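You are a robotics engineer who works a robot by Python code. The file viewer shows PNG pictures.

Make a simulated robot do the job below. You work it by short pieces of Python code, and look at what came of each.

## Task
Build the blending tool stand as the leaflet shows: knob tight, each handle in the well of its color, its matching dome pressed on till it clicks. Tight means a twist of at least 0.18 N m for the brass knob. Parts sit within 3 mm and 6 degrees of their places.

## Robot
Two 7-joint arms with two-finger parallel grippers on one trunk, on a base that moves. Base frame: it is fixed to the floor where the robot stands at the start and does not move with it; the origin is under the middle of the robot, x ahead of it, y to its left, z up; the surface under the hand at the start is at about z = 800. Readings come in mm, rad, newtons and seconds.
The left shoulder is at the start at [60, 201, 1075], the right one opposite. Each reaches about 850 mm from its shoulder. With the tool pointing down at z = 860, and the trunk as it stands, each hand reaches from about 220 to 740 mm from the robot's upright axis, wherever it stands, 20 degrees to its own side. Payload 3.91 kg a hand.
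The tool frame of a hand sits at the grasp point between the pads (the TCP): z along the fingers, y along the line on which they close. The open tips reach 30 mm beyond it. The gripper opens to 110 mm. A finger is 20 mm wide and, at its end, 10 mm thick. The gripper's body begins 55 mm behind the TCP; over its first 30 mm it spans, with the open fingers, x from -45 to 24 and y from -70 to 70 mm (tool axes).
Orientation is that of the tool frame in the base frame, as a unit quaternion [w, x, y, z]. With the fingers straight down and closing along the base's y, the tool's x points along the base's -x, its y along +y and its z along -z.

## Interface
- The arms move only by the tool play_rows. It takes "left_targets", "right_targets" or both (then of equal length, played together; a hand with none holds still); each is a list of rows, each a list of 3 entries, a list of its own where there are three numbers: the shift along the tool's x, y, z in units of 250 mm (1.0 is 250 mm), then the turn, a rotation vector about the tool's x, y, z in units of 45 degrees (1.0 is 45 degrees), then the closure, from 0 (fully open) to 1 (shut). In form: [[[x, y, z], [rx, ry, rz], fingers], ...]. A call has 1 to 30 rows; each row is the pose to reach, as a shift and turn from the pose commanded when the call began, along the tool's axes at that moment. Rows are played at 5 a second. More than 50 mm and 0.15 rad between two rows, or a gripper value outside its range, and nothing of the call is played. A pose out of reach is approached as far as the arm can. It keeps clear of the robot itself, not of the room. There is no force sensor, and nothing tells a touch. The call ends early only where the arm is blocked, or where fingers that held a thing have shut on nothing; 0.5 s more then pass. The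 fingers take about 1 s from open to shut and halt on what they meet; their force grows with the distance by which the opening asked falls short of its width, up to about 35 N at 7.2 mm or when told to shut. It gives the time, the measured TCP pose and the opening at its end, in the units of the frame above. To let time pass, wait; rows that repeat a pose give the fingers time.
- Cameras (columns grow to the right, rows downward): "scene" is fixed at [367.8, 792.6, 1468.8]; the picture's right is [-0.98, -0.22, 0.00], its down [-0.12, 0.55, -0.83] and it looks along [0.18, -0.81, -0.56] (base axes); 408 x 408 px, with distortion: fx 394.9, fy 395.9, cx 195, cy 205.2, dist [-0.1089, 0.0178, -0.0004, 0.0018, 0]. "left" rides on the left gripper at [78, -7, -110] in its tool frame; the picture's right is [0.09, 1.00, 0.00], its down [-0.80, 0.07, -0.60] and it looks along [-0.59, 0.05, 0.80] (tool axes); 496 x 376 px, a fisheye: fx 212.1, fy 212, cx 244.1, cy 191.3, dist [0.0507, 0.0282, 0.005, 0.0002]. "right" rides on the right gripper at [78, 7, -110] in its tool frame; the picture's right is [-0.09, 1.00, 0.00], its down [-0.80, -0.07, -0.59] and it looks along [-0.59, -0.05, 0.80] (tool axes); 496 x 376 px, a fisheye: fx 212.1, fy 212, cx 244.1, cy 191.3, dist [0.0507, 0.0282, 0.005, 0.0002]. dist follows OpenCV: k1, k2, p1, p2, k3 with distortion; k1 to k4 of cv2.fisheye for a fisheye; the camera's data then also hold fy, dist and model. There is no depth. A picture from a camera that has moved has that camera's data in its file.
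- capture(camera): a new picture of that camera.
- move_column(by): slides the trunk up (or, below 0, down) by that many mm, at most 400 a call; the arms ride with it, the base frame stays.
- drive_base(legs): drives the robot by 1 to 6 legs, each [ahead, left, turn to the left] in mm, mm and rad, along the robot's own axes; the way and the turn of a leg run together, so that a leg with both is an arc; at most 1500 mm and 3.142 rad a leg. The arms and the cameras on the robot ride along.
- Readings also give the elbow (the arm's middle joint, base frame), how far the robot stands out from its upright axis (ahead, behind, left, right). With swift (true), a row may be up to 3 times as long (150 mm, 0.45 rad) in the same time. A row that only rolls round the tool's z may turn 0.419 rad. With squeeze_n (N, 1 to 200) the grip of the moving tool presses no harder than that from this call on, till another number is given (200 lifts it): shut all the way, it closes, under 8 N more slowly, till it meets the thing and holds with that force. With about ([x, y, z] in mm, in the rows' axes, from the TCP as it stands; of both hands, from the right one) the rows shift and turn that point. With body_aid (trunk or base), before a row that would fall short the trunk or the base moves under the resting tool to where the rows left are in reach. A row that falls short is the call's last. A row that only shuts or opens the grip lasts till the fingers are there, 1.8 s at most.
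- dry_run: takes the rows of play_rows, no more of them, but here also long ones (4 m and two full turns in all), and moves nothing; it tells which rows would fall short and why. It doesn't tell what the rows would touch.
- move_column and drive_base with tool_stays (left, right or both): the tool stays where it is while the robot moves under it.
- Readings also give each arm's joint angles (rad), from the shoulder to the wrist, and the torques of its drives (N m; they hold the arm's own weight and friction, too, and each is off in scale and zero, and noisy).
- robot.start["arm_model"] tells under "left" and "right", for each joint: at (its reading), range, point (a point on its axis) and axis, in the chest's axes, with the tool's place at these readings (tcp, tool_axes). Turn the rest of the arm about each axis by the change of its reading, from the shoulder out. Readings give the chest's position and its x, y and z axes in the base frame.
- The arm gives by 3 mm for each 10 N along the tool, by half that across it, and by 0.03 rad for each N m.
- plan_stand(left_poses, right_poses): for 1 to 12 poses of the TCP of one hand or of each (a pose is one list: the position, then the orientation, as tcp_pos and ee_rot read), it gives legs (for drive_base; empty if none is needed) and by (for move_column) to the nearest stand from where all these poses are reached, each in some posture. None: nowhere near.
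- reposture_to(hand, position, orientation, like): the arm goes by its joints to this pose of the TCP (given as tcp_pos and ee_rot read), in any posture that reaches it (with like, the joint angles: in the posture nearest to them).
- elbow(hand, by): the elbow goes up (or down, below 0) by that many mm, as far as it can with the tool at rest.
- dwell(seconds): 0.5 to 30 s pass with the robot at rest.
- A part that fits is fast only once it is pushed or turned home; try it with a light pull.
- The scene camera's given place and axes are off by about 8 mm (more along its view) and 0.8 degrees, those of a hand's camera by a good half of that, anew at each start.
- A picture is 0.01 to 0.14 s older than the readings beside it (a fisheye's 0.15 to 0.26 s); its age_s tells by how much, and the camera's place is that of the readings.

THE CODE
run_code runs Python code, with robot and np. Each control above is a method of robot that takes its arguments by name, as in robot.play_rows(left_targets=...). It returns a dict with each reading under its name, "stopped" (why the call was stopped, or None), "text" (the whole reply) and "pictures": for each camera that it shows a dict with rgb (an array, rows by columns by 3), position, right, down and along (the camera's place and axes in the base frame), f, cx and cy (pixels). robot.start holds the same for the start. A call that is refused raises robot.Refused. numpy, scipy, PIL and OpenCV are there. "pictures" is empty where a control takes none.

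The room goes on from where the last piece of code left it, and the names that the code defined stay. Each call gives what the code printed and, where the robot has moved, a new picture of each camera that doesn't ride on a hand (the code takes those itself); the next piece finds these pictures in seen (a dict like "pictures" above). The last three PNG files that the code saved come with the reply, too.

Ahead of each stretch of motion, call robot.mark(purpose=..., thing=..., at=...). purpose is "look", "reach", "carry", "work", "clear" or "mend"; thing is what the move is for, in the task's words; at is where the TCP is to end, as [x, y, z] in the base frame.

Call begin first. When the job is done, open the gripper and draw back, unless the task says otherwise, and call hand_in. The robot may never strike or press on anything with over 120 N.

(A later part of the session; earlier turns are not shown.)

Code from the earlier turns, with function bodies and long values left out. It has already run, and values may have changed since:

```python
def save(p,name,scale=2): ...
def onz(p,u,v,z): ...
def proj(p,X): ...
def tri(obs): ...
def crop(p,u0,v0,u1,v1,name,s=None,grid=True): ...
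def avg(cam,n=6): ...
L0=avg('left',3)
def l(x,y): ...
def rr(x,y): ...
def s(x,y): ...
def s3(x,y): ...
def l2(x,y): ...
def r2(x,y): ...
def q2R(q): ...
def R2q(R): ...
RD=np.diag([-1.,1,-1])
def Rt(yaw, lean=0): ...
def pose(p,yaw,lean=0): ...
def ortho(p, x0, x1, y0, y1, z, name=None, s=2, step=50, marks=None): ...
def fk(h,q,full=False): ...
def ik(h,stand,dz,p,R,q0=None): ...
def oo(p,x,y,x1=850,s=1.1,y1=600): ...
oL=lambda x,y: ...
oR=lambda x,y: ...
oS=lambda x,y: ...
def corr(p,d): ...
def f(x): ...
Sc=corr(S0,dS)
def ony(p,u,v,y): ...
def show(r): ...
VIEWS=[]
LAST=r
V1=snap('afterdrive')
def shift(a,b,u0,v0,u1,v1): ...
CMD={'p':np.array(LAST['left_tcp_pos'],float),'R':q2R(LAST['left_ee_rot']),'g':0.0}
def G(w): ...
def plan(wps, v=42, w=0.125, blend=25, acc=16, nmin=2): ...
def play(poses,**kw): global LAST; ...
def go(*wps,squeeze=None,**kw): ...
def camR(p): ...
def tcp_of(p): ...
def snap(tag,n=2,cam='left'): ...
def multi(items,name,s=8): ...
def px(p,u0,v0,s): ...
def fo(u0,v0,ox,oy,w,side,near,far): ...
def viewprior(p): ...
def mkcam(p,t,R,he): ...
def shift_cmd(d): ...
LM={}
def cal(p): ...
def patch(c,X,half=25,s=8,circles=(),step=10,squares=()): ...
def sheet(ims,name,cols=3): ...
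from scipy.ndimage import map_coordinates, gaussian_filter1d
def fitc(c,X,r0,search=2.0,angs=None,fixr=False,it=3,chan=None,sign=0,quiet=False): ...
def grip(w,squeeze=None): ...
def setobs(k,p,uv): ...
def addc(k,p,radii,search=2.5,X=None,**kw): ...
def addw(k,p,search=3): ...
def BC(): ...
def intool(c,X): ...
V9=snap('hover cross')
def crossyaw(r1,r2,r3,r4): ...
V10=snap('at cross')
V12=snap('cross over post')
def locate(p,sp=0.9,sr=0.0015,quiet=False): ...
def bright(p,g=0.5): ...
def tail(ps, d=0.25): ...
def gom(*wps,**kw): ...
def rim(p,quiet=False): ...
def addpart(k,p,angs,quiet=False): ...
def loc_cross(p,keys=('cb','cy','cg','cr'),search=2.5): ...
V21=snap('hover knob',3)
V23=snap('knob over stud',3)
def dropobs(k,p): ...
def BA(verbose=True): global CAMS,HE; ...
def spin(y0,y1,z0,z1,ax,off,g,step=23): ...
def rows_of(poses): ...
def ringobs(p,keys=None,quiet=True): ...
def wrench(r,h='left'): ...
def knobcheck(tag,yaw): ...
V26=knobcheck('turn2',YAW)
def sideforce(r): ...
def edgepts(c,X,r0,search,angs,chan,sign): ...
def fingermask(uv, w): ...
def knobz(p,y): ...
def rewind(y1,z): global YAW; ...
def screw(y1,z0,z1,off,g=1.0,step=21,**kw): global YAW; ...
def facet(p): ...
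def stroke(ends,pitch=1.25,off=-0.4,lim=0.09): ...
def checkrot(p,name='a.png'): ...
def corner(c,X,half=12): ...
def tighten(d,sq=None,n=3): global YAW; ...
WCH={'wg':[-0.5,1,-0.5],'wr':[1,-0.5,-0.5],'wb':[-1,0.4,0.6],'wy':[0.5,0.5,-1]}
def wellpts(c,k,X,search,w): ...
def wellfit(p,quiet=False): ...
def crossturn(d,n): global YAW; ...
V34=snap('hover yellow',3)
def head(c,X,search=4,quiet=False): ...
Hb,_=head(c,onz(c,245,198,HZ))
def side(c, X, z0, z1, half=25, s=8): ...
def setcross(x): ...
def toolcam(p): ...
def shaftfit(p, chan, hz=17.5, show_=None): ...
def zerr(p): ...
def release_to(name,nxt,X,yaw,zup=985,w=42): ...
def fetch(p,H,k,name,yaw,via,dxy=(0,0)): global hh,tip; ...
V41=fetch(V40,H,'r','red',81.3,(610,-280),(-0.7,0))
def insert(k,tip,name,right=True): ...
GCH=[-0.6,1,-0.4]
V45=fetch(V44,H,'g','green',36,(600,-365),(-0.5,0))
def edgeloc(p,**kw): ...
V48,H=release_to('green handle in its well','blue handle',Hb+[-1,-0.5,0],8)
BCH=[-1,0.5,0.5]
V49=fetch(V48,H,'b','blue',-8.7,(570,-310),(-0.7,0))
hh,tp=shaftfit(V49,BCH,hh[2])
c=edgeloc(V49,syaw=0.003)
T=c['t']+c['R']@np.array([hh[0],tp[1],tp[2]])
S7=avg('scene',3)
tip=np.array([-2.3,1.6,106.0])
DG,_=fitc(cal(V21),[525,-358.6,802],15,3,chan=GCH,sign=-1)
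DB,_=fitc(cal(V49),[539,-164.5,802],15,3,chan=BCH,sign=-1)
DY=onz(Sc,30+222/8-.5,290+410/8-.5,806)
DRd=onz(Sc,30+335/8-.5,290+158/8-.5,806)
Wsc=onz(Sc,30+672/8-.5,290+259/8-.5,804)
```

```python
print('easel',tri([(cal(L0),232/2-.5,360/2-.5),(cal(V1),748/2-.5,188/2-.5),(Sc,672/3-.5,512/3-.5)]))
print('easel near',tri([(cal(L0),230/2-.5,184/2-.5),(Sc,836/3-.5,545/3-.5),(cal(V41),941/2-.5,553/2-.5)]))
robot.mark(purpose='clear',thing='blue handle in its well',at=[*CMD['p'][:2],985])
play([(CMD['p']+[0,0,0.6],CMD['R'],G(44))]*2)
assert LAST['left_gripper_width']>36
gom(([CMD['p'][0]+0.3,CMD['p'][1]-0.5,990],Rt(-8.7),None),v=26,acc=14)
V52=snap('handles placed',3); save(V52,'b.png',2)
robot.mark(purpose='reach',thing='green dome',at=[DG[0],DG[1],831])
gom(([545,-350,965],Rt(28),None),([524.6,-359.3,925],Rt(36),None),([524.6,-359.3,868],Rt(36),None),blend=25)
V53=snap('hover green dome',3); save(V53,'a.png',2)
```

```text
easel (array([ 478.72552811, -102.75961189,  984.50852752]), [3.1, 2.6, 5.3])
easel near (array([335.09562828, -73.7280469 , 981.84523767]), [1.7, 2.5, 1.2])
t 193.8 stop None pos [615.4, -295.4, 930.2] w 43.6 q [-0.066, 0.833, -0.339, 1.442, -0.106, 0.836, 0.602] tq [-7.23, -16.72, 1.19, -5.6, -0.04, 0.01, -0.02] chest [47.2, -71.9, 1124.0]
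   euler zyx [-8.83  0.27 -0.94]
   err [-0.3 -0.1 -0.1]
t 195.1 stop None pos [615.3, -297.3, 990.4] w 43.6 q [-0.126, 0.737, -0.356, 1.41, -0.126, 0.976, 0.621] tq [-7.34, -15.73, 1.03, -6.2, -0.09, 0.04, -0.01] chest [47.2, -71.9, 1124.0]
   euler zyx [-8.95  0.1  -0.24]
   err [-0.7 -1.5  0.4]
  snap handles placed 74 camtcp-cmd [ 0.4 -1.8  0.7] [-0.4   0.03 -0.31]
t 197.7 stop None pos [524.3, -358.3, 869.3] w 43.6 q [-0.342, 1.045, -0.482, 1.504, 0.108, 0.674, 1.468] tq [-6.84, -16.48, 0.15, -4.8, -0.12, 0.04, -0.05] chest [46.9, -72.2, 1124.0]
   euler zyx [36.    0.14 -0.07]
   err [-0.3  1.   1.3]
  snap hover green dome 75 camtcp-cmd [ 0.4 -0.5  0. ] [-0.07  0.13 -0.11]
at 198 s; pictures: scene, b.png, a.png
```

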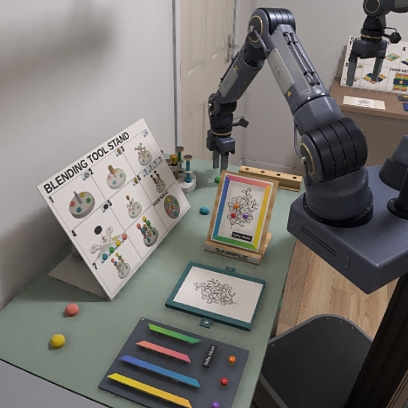

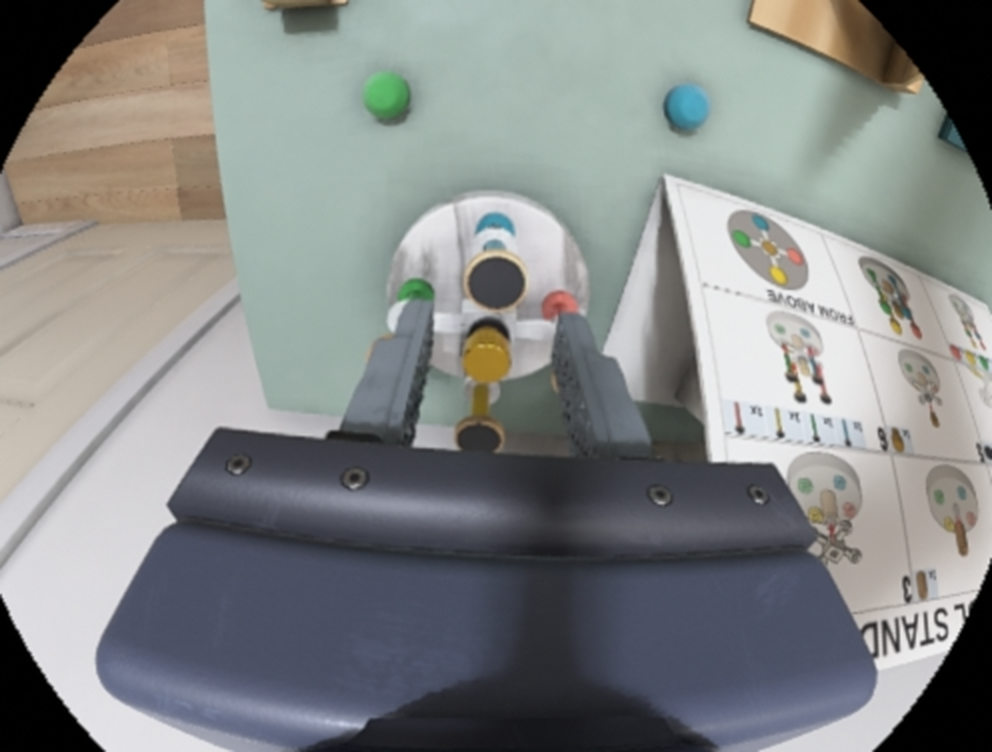

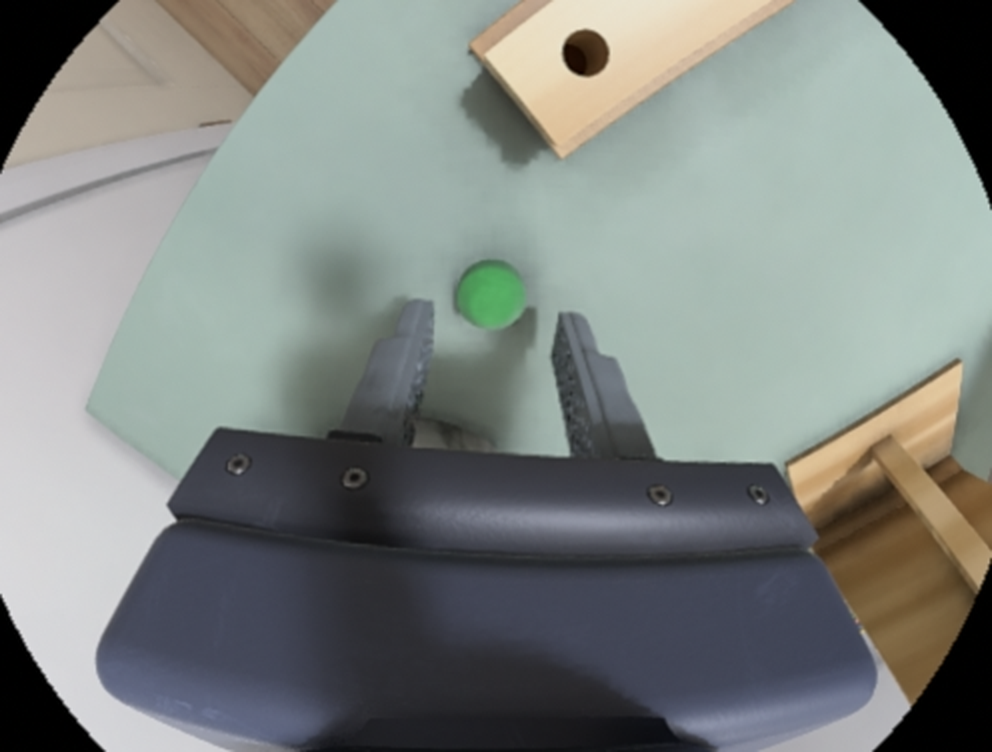

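```python
TZ=798.5
def yawof(c): return np.degrees(np.arctan2(-c['R'][1,0],-c['R'][0,0]))
def domefit(c,X,ch,z=TZ,search=3,quiet=False):
    a0=np.degrees(np.arctan2(*(c['position']-X)[[1,0]]))
    N,_=fitc(c,[X[0],X[1],z],14.9,search,angs=a0+np.arange(-80,81,4),chan=ch,sign=-1,fixr=True,quiet=quiet)
    return N
def takedome(p,X,ch,name,z=830.4,tz=TZ):
    global dh
    c=cal(p); N=domefit(c,np.array(X,float),ch,tz,4); xy=CMD['p'][:2]+N[:2]-c['t'][:2]
    go(([*xy,z],None,G(40)),v=14,acc=9)
    grip(0,squeeze=28); assert 26.5<LAST['left_gripper_width']<31.5
    q=snap(name+' dome held',3); c=cal(q); N=domefit(c,np.r_[c['t'][:2],tz],ch,tz); dh=intool(c,N); print('  dome foot in tool',dh.round(2)); return q
def overhead(k,name,yaw,via,gap=6):
    Rg=Rt(yaw); tgt=np.r_[LM['w'+k][:2],912.8+gap]-Rg@dh
    robot.mark(purpose='carry',thing=name+' dome onto the '+name+' handle',at=[tgt[0],tgt[1],tgt[2]-gap])
    ps=tail(plan(via+[([tgt[0],tgt[1],tgt[2]+32],Rg,None),(tgt-[0.3,0.2,0.3],Rg,None)],blend=18,acc=11,v=40,w=0.135))
    t=robot.dry_run(left_targets=rows_of((ps+[(tgt-[0,0,15],Rg,1)])[-30:]))['text']; assert t.startswith('every'),t
    play(ps); return snap(name+' dome over head',4)
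q=takedome(V53,DG,GCH,'green')
V55=overhead('g','green',36,[([*CMD['p'][:2],900],None,None),([590,-356,982],None,None)])
crop(V55,190,100,310,215,'a.png',8); crop(q,190,100,310,215,'b.png',6)
```

```text
circle [ 529.76 -356.71  798.5 ] r 14.9 mad 0.21
t 199.0 stop None pos [529.2, -357.4, 831.3] w 40.8 q [-0.291, 1.124, -0.464, 1.473, 0.12, 0.618, 1.447] tq [-8.07, -17.91, 0.48, -4.23, -0.07, -0.01, 0.03] chest [47.0, -72.2, 1124.0]
   euler zyx [36.    0.14 -0.07]
   err [-0.5 -0.6  0.9]
t 200.0 stop None pos [529.3, -357.3, 831.3] w 28.0 q [-0.291, 1.126, -0.464, 1.47, 0.119, 0.623, 1.449] tq [-8.24, -17.8, 0.03, -4.41, -0.14, 0.0, 0.02] chest [46.9, -72.2, 1124.0]
   euler zyx [36.    0.07  0.14]
   err [-0.4 -0.5  0.9]
  snap green dome held 76 camtcp-cmd [ 2.5 -1.   2.3] [ 0.03  0.27 -0.17]
  circle [ 529.57 -356.68  798.5 ] r 14.9 mad 0.18
  dome foot in tool [ 0.14  0.48 32.36]
t 202.6 stop None pos [658.5, -352.3, 952.9] w 28.0 q [-0.138, 1.019, -0.506, 1.056, 0.093, 1.082, 1.297] tq [-8.67, -19.12, 0.66, -6.37, -0.03, -0.04, -0.03] chest [47.3, -72.1, 1124.0]
   euler zyx [36.    0.18  0.18]
   err [-1.   0.7  2. ]
  snap green dome over head 77 camtcp-cmd [ 0.4 -0.1  0.1] [ 0.08  0.32 -0.09]
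at 203 s; pictures: scene, a.png, b.png
```

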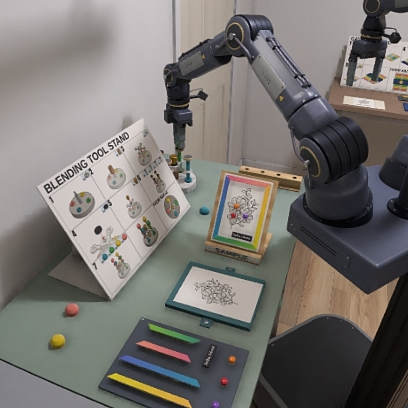

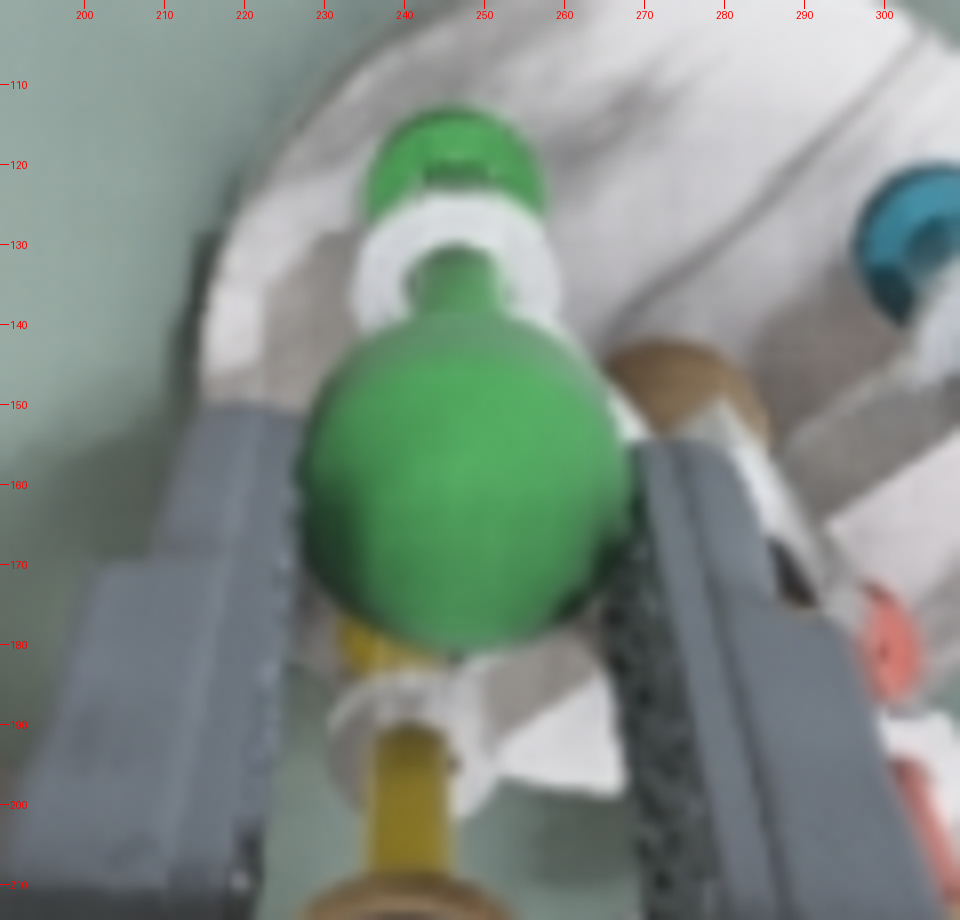

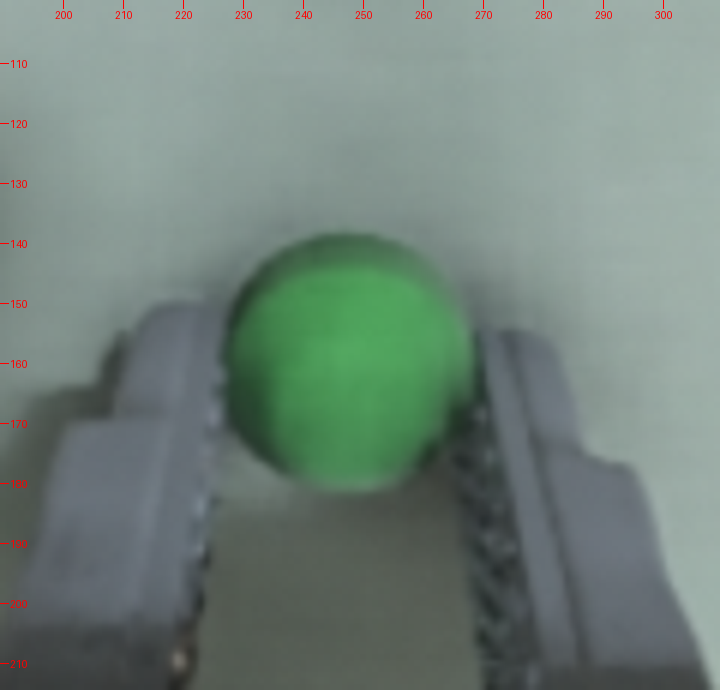

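```python
tc=toolcam(q)
for z in [-32.4,-33.4]: fitc(tc,[-4.5,0,z],14.9,1.5,angs=180+np.arange(-70,71,4),chan=[1,1,1],sign=1); fitc(tc,[-4.5,0,z],14.9,1.5,angs=180+np.arange(-70,71,4),chan=[1,1,1],sign=1,fixr=True)
for z in [-22.4,-24.4]: fitc(tc,[-4.5,0,z],14.9,1.5,angs=180+np.arange(-60,61,4),chan=GCH,sign=-1,fixr=True); fitc(toolcam(V55),[-4.5,0,z],14.9,2.5,angs=np.arange(-50,51,4),chan=[1,0,1],sign=1,fixr=True)
c=cal(V55)
ex=[(LM['wg']-[0,0,6.4],12.47,WCH['wg'],-1),(LM['wb']-[0,0,6.4],12.47,WCH['wb'],-1)]
EK={'keys':('cb','cg','cy'),'sp':0.9}; c=edgeloc(V55,syaw=0.003)
sheet([patch(c,LM['cg'],18,12,circles=[6.45,12.5]),patch(c,LM['cy'],18,12,circles=[6.45,12.5]),patch(c,LM['cb'],18,12,circles=[6.45,12.5])],'a.png'); save(V55,'b.png',2)
print('heads'); head(cal(V52),[*LM['wb'][:2],912.8]); head(cal(V45),[*LM['wy'][:2],912.8])
S8=avg('scene',3); crop(S8,150,115,210,190,'c.png',10)
```

```text
circle [ -4.58  -0.16 -32.4 ] r 14.6 mad 0.07
  circle [ -4.23  -0.11 -32.4 ] r 14.9 mad 0.08
  circle [ -4.09  -0.12 -33.4 ] r 14.69 mad 0.07
  circle [ -3.84  -0.08 -33.4 ] r 14.9 mad 0.06
  circle [ -4.3   -0.05 -22.4 ] r 14.9 mad 0.09
  circle [ -4.55  -0.16 -22.4 ] r 14.9 mad 0.16
  circle [ -3.48   0.12 -24.4 ] r 14.9 mad 0.14
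  circle [ -3.18  -0.05 -24.4 ] r 14.9 mad 0.13
  edgeloc green dome over head [ 659.01 -353.05  951.54] t-cmd [-0.5  -0.04  0.68] rot [ 0.    0.01 -0.1 ] n 115 mad 0.26
heads
  circle [ 618.09 -295.5   912.8 ] r 13.24 mad 0.08
  circle [ 716.03 -311.49  912.8 ] r 13.03 mad 0.13
at 203 s; pictures: a.png, b.png, c.png
```

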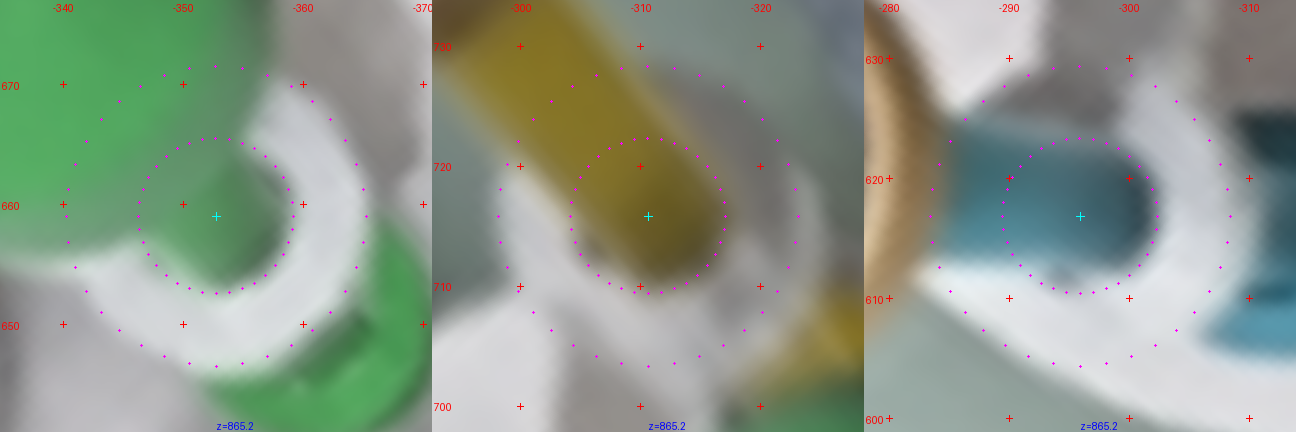

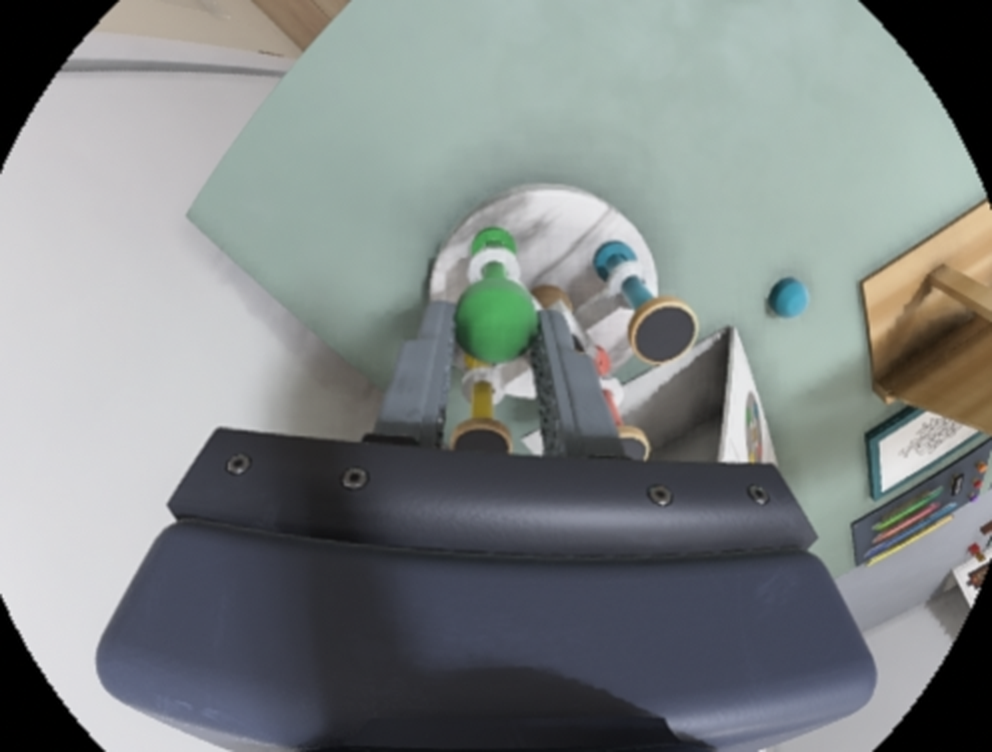

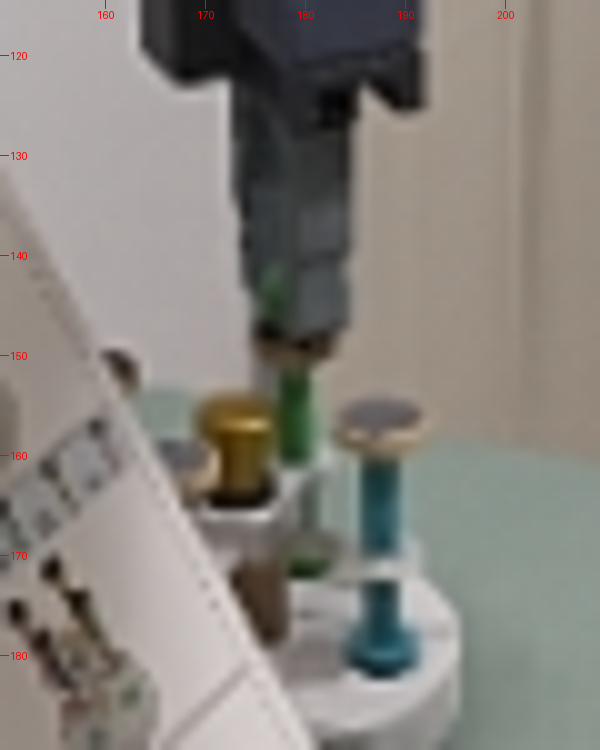

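```python
dh=np.array([4.0,-0.1,33.0]); HEADS={'g':np.array([659.5,-352.9,912.8]),'b':np.array([617.9,-295.4,912.8]),'y':np.array([716.1,-311.1,912.8]),'r':np.array([674.6,-253.3,912.8])}
c=cal(V55); d=HEADS['g']+[0,0,4.5]-(c['t']+c['R']@dh); print(d)
p0=CMD['p'].copy(); play([(p0+d*f,CMD['R'],1.0) for f in (0.5,0.96,1)])
V56=snap('green dome centred',4); c=edgeloc(V56,syaw=0.003)
def rimcheck(p,k,name='a.png'):
    c=cal(p); D=c['t']+c['R']@dh; print('  dome-head',(D-HEADS[k]).round(2))
    sheet([patch(c,HEADS[k],22,10,circles=[13.25,15]),patch(c,HEADS[k]-[0,0,7.3],22,10,circles=[15]),patch(c,D,22,10,circles=[15])],name)
rimcheck(V56,'g')
```

```text
[ 3.75826778  2.55757709 -1.24809372]
t 203.3 stop None pos [661.8, -351.3, 949.2] w 28.0 q [-0.127, 1.023, -0.506, 1.049, 0.094, 1.082, 1.29] tq [-9.13, -18.84, 0.32, -6.16, -0.12, -0.07, 0.03] chest [47.3, -72.1, 1124.0]
   euler zyx [36.    0.18  0.18]
   err [-1.5 -0.9 -0.4]
  snap green dome centred 78 camtcp-cmd [ 2.2  0.7 -1.3] [-0.    0.26 -0.19]
  edgeloc green dome centred [ 662.72 -350.83  949.54] t-cmd [-0.54 -0.38 -0.08] rot [ 0.    0.01 -0.12] n 112 mad 0.18
  dome-head [-0.05 -0.35  3.74]
at 203 s; pictures: scene, a.png
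```

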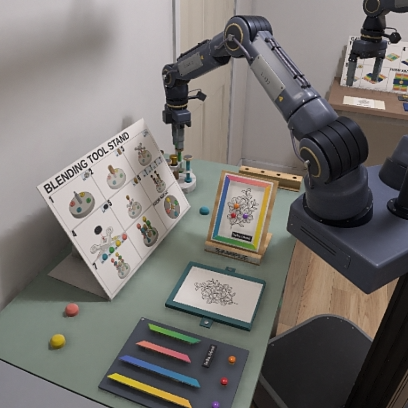

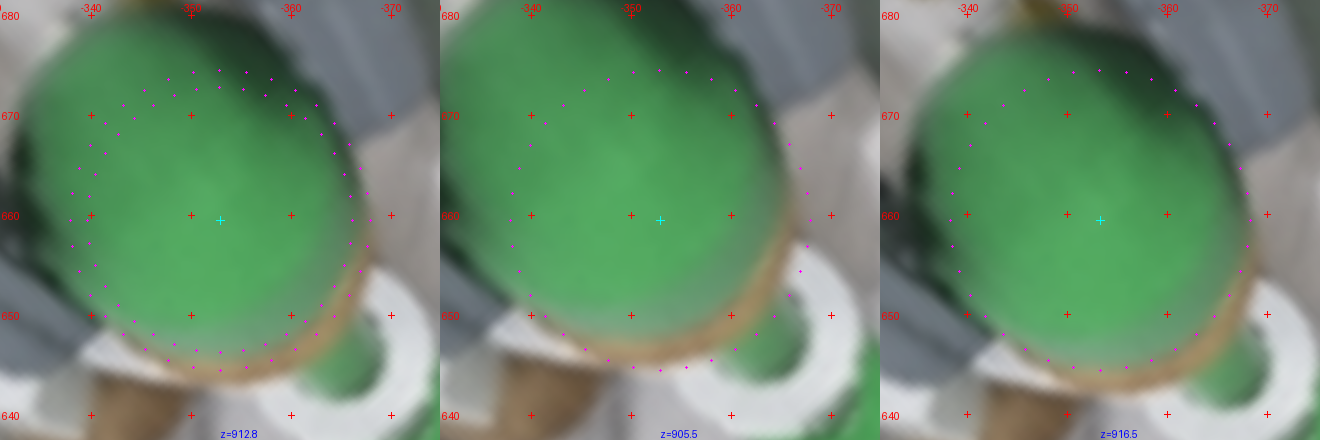

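```python
WOOD=[1,-0.6,-0.4]
def rimfit(c,X,dz=6.3,search=2.5,span=50):
    a0=np.degrees(np.arctan2(*(c['position']-X)[[1,0]]))
    N,_=fitc(c,np.array(X)-[0,0,dz],15,search,angs=a0+np.arange(-span,span+1,4),chan=WOOD,sign=-1,fixr=True,quiet=True); return N+[0,0,dz]
for tag,k in [('green in well','g'),('blue in well','b'),('handles placed','b'),('yellow in well','y'),('green dome centred','b')]:
    c=cal([v for v in VIEWS if v['tag']==tag][0]); X,_=head(c,HEADS[k],quiet=True); N=rimfit(c,X); print(tag,X.round(1),(c['R'].T@(N-X)).round(2))
c=cal(V56); N=rimfit(c,HEADS['g']); print(N,c['R'].T@(N-HEADS['g']))
print(shift(S7,S8,176,151,184,160))
```

```text
green in well [ 659.4 -352.9  912.8] [-0.31  0.03 -0.  ]
blue in well [ 618.  -295.2  912.8] [-0.25  0.21 -0.01]
handles placed [ 618.1 -295.5  912.8] [ 0.08 -0.07  0.  ]
yellow in well [ 716.3 -310.6  912.8] [-0.34 -0.1   0.  ]
green dome centred [ 617.6 -295.6  912.8] [-0.26  0.5   0.  ]
[ 659.54214302 -351.98336212  912.8       ] [-0.57073599  0.71851337  0.00006063]
(array([-0.11,  0.25], dtype=float32), 0.967)
at 203 s; pictures: none, as the robot has not moved
```

```python
HEADS['g']=np.array([659.4,-352.2,912.8])
def press(k,name,ch,depth=8.5,lift=3.8):
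    global ZC
    c=cal(VIEWS[-1]); d=HEADS[k]-(c['t']+c['R']@dh); print('  move',d.round(2)); p0=CMD['p']+d; R_=CMD['R']; ZC=p0.copy()
    robot.mark(purpose='work',thing=name+' dome: press it on till it clicks',at=[float(a) for a in p0])
    play([(p0+[0,0,z],R_,1.0) for z in [min(2.5,-d[2]*0.6),0,-depth/3,-2*depth/3,-depth+0.3,-depth]])
    a=snap(name+' pressed%d'%len(VIEWS),4); a['contact']=True; c=edgeloc(a,syaw=0.003,sp=2); print('  dome foot',(c['t']+c['R']@dh).round(2),'side',sideforce(LAST).round(1)); Sa=avg('scene',4)
    play([(p0+[0,0,z],R_,1.0) for z in [-depth/2,0.5,lift-0.2,lift]])
    b=snap(name+' pulled%d'%len(VIEWS),4); c=edgeloc(b,syaw=0.003); print('  dome foot',(c['t']+c['R']@dh).round(2)); Sb=avg('scene',4)
    for p in VIEWS[-3:]:
        tc=toolcam(p); print('  ',p['tag'],'rim',rimfit(tc,RD@dh-[0.5,0,0]).round(2),'dome far edge',fitc(tc,RD@dh+[0,0,10],14.9,2.5,angs=np.arange(-50,51,4),chan=ch,sign=-1,fixr=True,quiet=True)[0].round(2))
    multi([(p,215,115,280,190) for p in VIEWS[-3:]],'a.png',7); multi([(Sa,160,135,200,185),(Sb,160,135,200,185)],'b.png',14)
press('g','green',GCH)
```

```text
move [-0.05  1.05 -3.74]
t 204.6 stop None pos [663.1, -349.6, 945.9] w 28.0 q [-0.119, 1.035, -0.503, 1.038, 0.096, 1.082, 1.285] tq [-4.84, -11.34, 0.82, -3.44, -0.04, -0.48, 0.04] chest [45.0, -71.7, 1125.3]
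   euler zyx [35.89  0.37  0.36]
   err [-0.1 -0.2  8.5]
  snap green pressed79 79 camtcp-cmd [ 0.9 -0.9  8.8] [ 0.05  0.49 -0.18]
  edgeloc green pressed79 [ 663.26 -349.33  944.42] t-cmd [0.05 0.07 7.05] rot [-0.    0.    0.01] n 115 mad 0.23
  dome foot [ 659.79 -351.72  911.44] side [ 1.5 -1.4]
t 205.7 stop None pos [663.0, -350.5, 950.1] w 28.0 q [-0.127, 1.019, -0.506, 1.051, 0.093, 1.084, 1.288] tq [-7.95, -18.26, 0.5, -6.74, -0.01, 0.03, -0.08] chest [45.3, -72.1, 1124.5]
   euler zyx [35.89  0.07  0.14]
   err [-0.2 -1.1  0.4]
  snap green pulled80 80 camtcp-cmd [ 0.9 -0.1  0.9] [ 0.15  0.28 -0.3 ]
  edgeloc green pulled80 [ 662.12 -349.73  949.28] t-cmd [-1.1  -0.33 -0.39] rot [-0.01  0.01  0.01] n 115 mad 0.2
  dome foot [ 658.87 -352.13  916.29]
   green dome centred rim [ -4.58   0.63 -33.  ] dome far edge [ -4.95   0.06 -23.  ]
   green pressed79 rim [ -4.04  -0.04 -33.  ] dome far edge [ -5.15  -0.23 -23.  ]
   green pulled80 rim [ -4.02  -0.21 -33.  ] dome far edge [ -5.14   1.55 -23.  ]
at 206 s; pictures: scene, a.png, b.png
```

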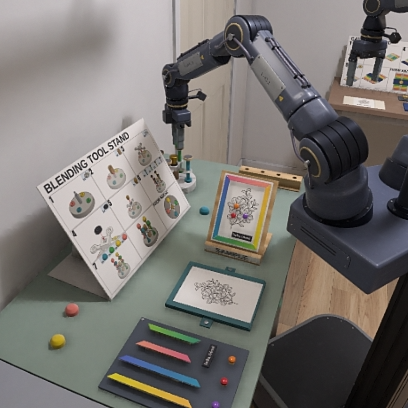

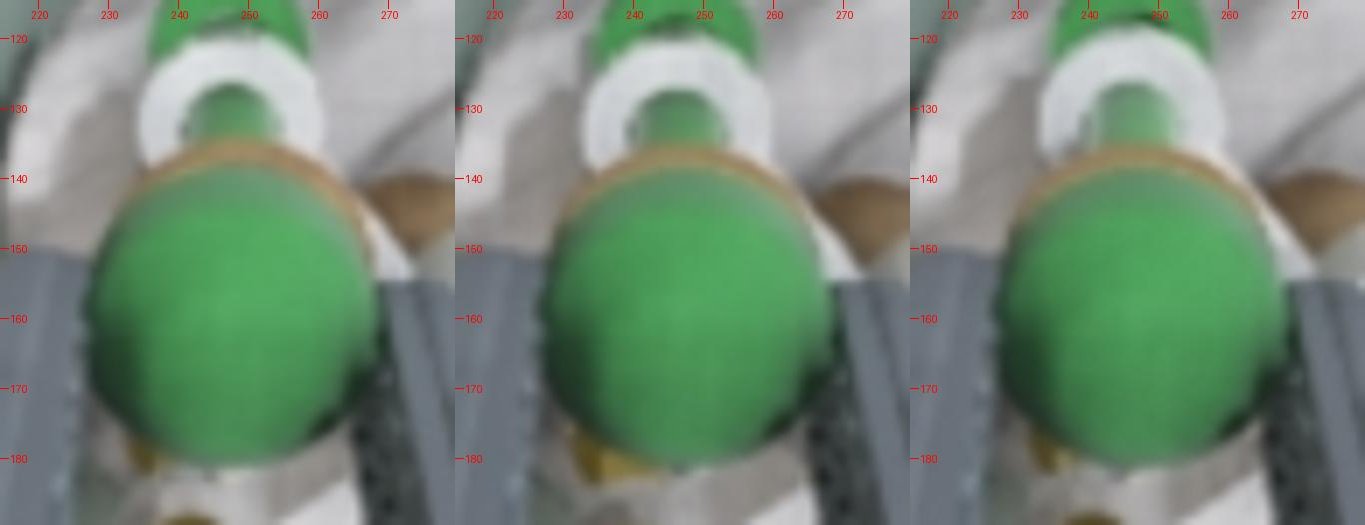

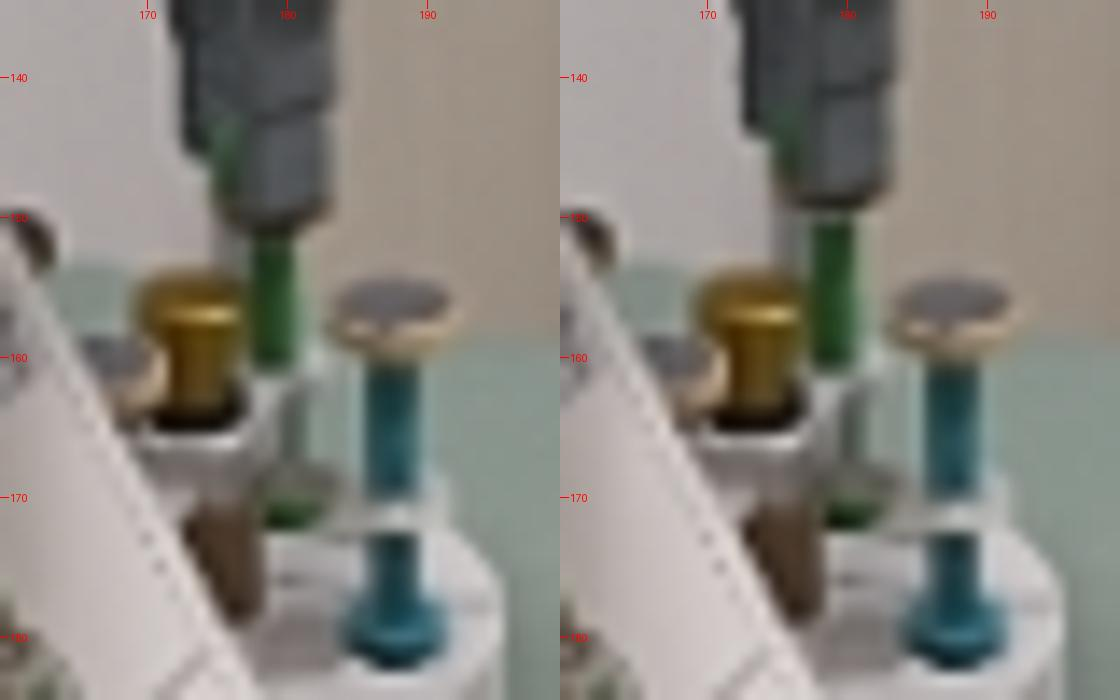

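```python
def setdown(name):
    R_=CMD['R']
    play([(ZC+[0,0,1.0],R_,1.0),(ZC+[0,0,-1.2],R_,1.0)])
    robot.mark(purpose='clear',thing=name+' dome on its handle',at=[ZC[0],ZC[1],990])
    grip(42)
setdown('green')
robot.mark(purpose='reach',thing='blue dome',at=[539,-163.5,831])
ps=tail(plan([([*CMD['p'][:2],990],None,None),([560,-270,985],Rt(8),None),([548,-200,935],Rt(0),G(44)),([539,-163.5,890],Rt(0),None),([539,-163.5,868],Rt(0),None)],blend=18))
print(robot.dry_run(left_targets=rows_of(ps+[(np.array([539,-163.5,830]),Rt(0),1)]))['text']); play(ps)
V59=snap('hover blue dome',3); save(V59,'a.png',2)
def domefit(c,X,ch,z=TZ,search=3,quiet=False):
    a0=np.degrees(np.arctan2(*(c['position']-X)[[1,0]]))
    # start from the middle of the coloured patch, then fit the foot's near edge
    g=np.arange(-26,26,.5); A,Bm=np.meshgrid(g,g); Pn=np.stack([X[0]+A,X[1]+Bm,np.full_like(A,z+5.5)],-1); uv=proj(c,Pn)
    im=np.stack([map_coordinates(c['rgb'][...,i].astype(float),[uv[...,1],uv[...,0]],order=1) for i in range(3)],-1)
    sat=(im@np.array(ch,float))/(im.sum(-1)+20); lo=np.median(sat[np.hypot(A,Bm)>22]); hi=np.median(sat[np.hypot(A,Bm)<6]); m=sat>lo+0.3*(hi-lo)
    C=Pn[m].mean(0); C[2]=z
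    q=dict(c); f=c['rgb'].astype(float); q['rgb']=np.repeat((300*(f@np.array(ch,float))/(f.sum(-1)+20))[...,None],3,2)
    N,_=fitc(q,C,14.75,1.5,angs=a0+np.arange(-70,71,4),chan=[1,0,0],sign=-1,fixr=True,quiet=True)
    F,_=fitc(q,C+[0,0,10],14.75,1.5,angs=a0+180+np.arange(-50,51,4),chan=[1,0,0],sign=-1,fixr=True,quiet=True)
    if not quiet: print('  dome blob',C.round(1),'near',N.round(1),'far',F.round(1))
    return np.r_[np.median([C[:2],N[:2],F[:2]],0),z]
print(domefit(toolcam(q),np.array([-2,0,-33.]),GCH,-33.)); N=domefit(cal(V59),DB,BCH)
sheet([patch(cal(V59),N,25,10,circles=[15]),patch(cal(V59),N+[0,0,10],25,10,circles=[15])],'b.png')
```

```text
t 206.4 stop None pos [662.5, -349.7, 945.6] w 28.0 q [-0.124, 1.028, -0.504, 1.051, 0.094, 1.075, 1.286] tq [-8.66, -18.85, 0.25, -6.08, -0.15, -0.03, 0.04] chest [45.3, -72.0, 1124.6]
   euler zyx [35.89  0.22  0.07]
   err [-0.7 -0.3  0.9]
t 207.2 stop None pos [662.9, -349.5, 945.8] w 41.9 q [-0.122, 1.028, -0.504, 1.049, 0.094, 1.079, 1.286] tq [-9.15, -18.96, 0.43, -5.97, -0.09, -0.08, 0.0] chest [45.3, -72.0, 1124.6]
   euler zyx [35.89  0.18  0.18]
   err [-0.3 -0.1  1.1]
every row is in reach
t 210.2 stop None pos [535.9, -163.5, 868.9] w 44.8 q [-0.017, 0.716, -0.44, 1.998, -0.143, 0.368, 0.672] tq [-5.14, -12.56, 1.02, -2.9, -0.04, 0.06, -0.03] chest [47.1, -71.1, 1124.7]
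   euler zyx [ 0.   -0.11  0.  ]
   err [-3.1  0.   0.9]
  snap hover blue dome 81 camtcp-cmd [0.2 1.2 1.2] [ 0.12 -0.11  0.  ]
  dome blob [ -3.7   0.3 -33. ] near [ -3.8   0.2 -33. ] far [ -5.3  -0.5 -23. ]
[ -3.84289433   0.20441322 -33.        ]
  dome blob [ 540.7 -165.8  798.5] near [ 540.8 -165.3  798.5] far [ 539.2 -166.   808.5]
at 210 s; pictures: scene, a.png, b.png
```

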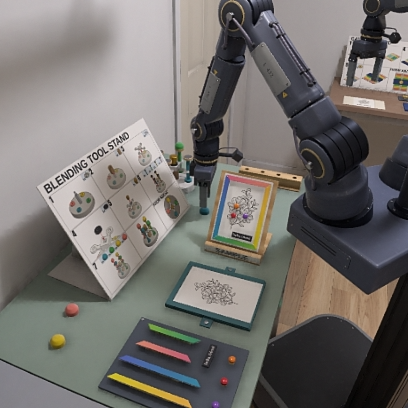

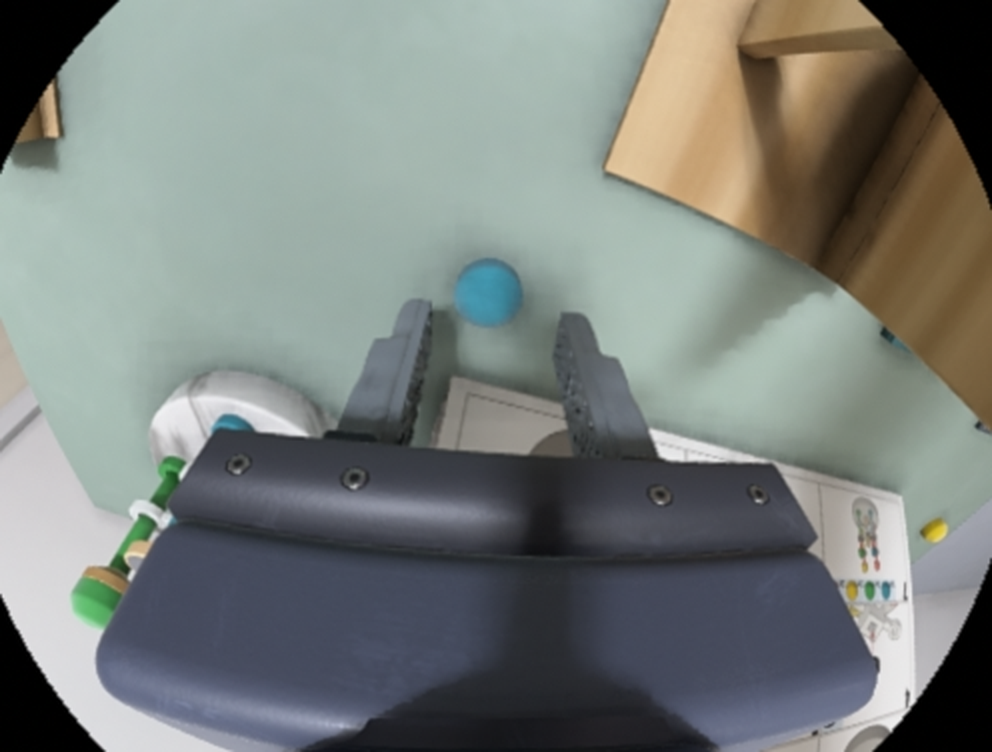

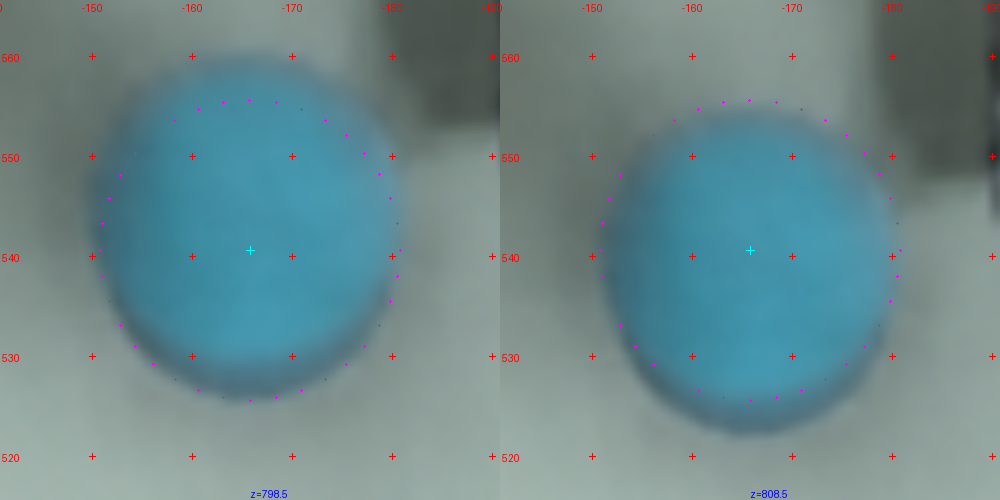

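```python
q=takedome(V59,N,BCH,'blue'); dh[1]=0; dh[2]+=0.3
V61=overhead('b','blue',-8.7,[([*CMD['p'][:2],870],None,None),([552,-225,955],None,None),([585,-270,985],Rt(-8.7),None)],gap=5)
EK={'keys':('cb','cg'),'sp':0.9}; c=edgeloc(V61,syaw=0.003); rimcheck(V61,'b'); N=rimfit(c,HEADS['b']); print(N,c['R'].T@(N-HEADS['b'])); save(V61,'b.png',2)
```

```text
dome blob [ 540.7 -165.8  798.5] near [ 540.8 -165.3  798.5] far [ 539.2 -166.   808.5]
t 211.3 stop None pos [539.2, -166.0, 830.5] w 41.8 q [0.042, 0.831, -0.408, 1.957, -0.129, 0.286, 0.66] tq [-5.82, -14.19, 0.84, -1.74, -0.04, -0.08, -0.02] chest [47.2, -71.2, 1124.7]
   euler zyx [-0.   -0.11  0.11]
   err [-1.9 -0.1  0.1]
t 212.3 stop None pos [540.3, -165.7, 831.1] w 28.3 q [0.042, 0.831, -0.408, 1.951, -0.127, 0.295, 0.66] tq [-6.25, -13.15, 0.9, -2.66, -0.1, -0.11, 0.01] chest [47.0, -71.1, 1124.7]
   euler zyx [ 0.11 -0.11  0.23]
   err [-0.8  0.2  0.7]
  snap blue dome held 82 camtcp-cmd [ 0.6 -1.3 -0.5] [0.19 0.08 0.08]
  dome blob [ 539.9 -166.1  798.5] near [ 539.8 -166.1  798.5] far [ 538.3 -165.4  808.5]
  dome foot in tool [ 1.26 -0.03 31.93]
t 214.9 stop None pos [618.0, -296.1, 949.1] w 28.3 q [-0.084, 0.808, -0.34, 1.424, -0.131, 0.887, 0.627] tq [-7.59, -16.61, 1.38, -5.37, -0.07, -0.08, -0.01] chest [47.2, -71.4, 1124.8]
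   euler zyx [-8.49 -0.13 -0.22]
   err [-0.5 -0.2 -0.6]
  snap blue dome over head 83 camtcp-cmd [ 1.4 -0.4 -1.3] [-0.08 -0.04  0.17]
  edgeloc blue dome over head [ 618.31 -295.38  949.58] t-cmd [-0.22  0.5  -0.15] rot [-0.    0.   -0.09] n 83 mad 0.19
  dome-head [-0.82  0.16  4.55]
[ 617.72042377 -294.99877408  912.8       ] [ 0.23814473  0.36948141 -0.00066468]
at 215 s; pictures: scene, a.png, b.png
```

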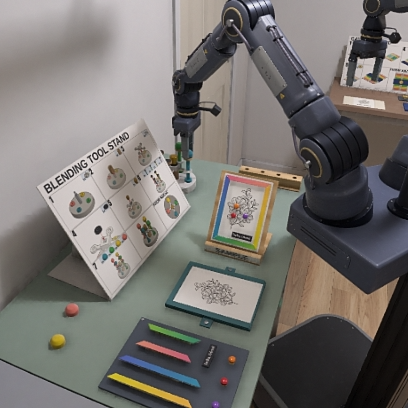

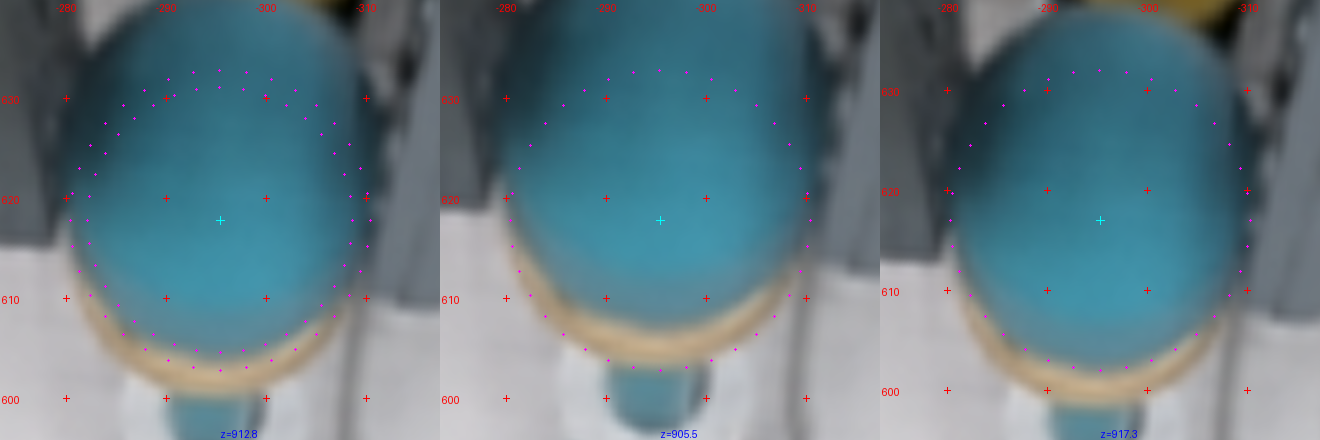

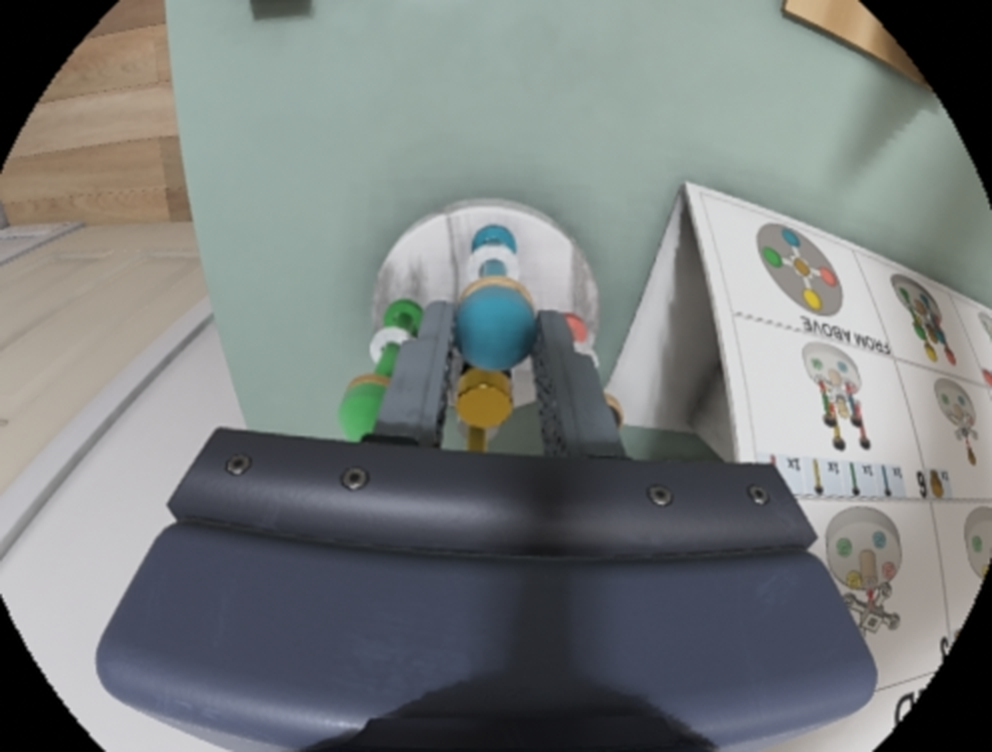

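```python
HEADS['b']=np.array([617.6,-295.2,912.8])
press('b','blue',BCH)
```

```text
move [ 0.52  0.04 -4.55]
t 216.3 stop None pos [618.7, -296.6, 945.0] w 28.3 q [-0.08, 0.822, -0.34, 1.417, -0.131, 0.878, 0.628] tq [-4.52, -8.49, 1.04, -0.97, 0.15, -0.35, 0.04] chest [45.5, -71.4, 1125.0]
   euler zyx [-8.49 -0.23  0.02]
   err [-0.3 -0.7  8.3]
  snap blue pressed84 84 camtcp-cmd [ 1.6 -0.8  7.4] [-0.03 -0.29  0.11]
  edgeloc blue pressed84 [ 619.1  -296.16  942.62] t-cmd [ 0.05 -0.31  5.94] rot [-0.    0.   -0.03] n 82 mad 0.25
  dome foot [ 618.   -295.98  910.39] side [ 0.2 -1.9]
t 217.5 stop None pos [616.5, -295.6, 950.8] w 28.3 q [-0.086, 0.805, -0.342, 1.424, -0.131, 0.888, 0.627] tq [-7.52, -16.75, 0.98, -5.43, -0.13, -0.06, 0.01] chest [47.2, -72.9, 1124.7]
   euler zyx [-8.6  -0.24 -0.1 ]
   err [-2.5  0.3  1.8]
  snap blue pulled85 85 camtcp-cmd [ 0.2 -0.3  0.4] [-0.07 -0.05  0.12]
  edgeloc blue pulled85 [ 618.76 -294.9   948.77] t-cmd [-0.28  0.96 -0.22] rot [-0.   -0.    0.03] n 88 mad 0.25
  dome foot [ 617.55 -294.74  916.54]
   blue dome over head rim [ -2.42   0.2  -32.23] dome far edge [ -1.64  -0.02 -22.23]
   blue pressed84 rim [ -1.38   0.07 -32.23] dome far edge [ -1.24   0.47 -22.23]
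   blue pulled85 rim [ -1.4    0.11 -32.23] dome far edge [ -1.72  -0.97 -22.23]
at 218 s; pictures: scene, a.png, b.png
```

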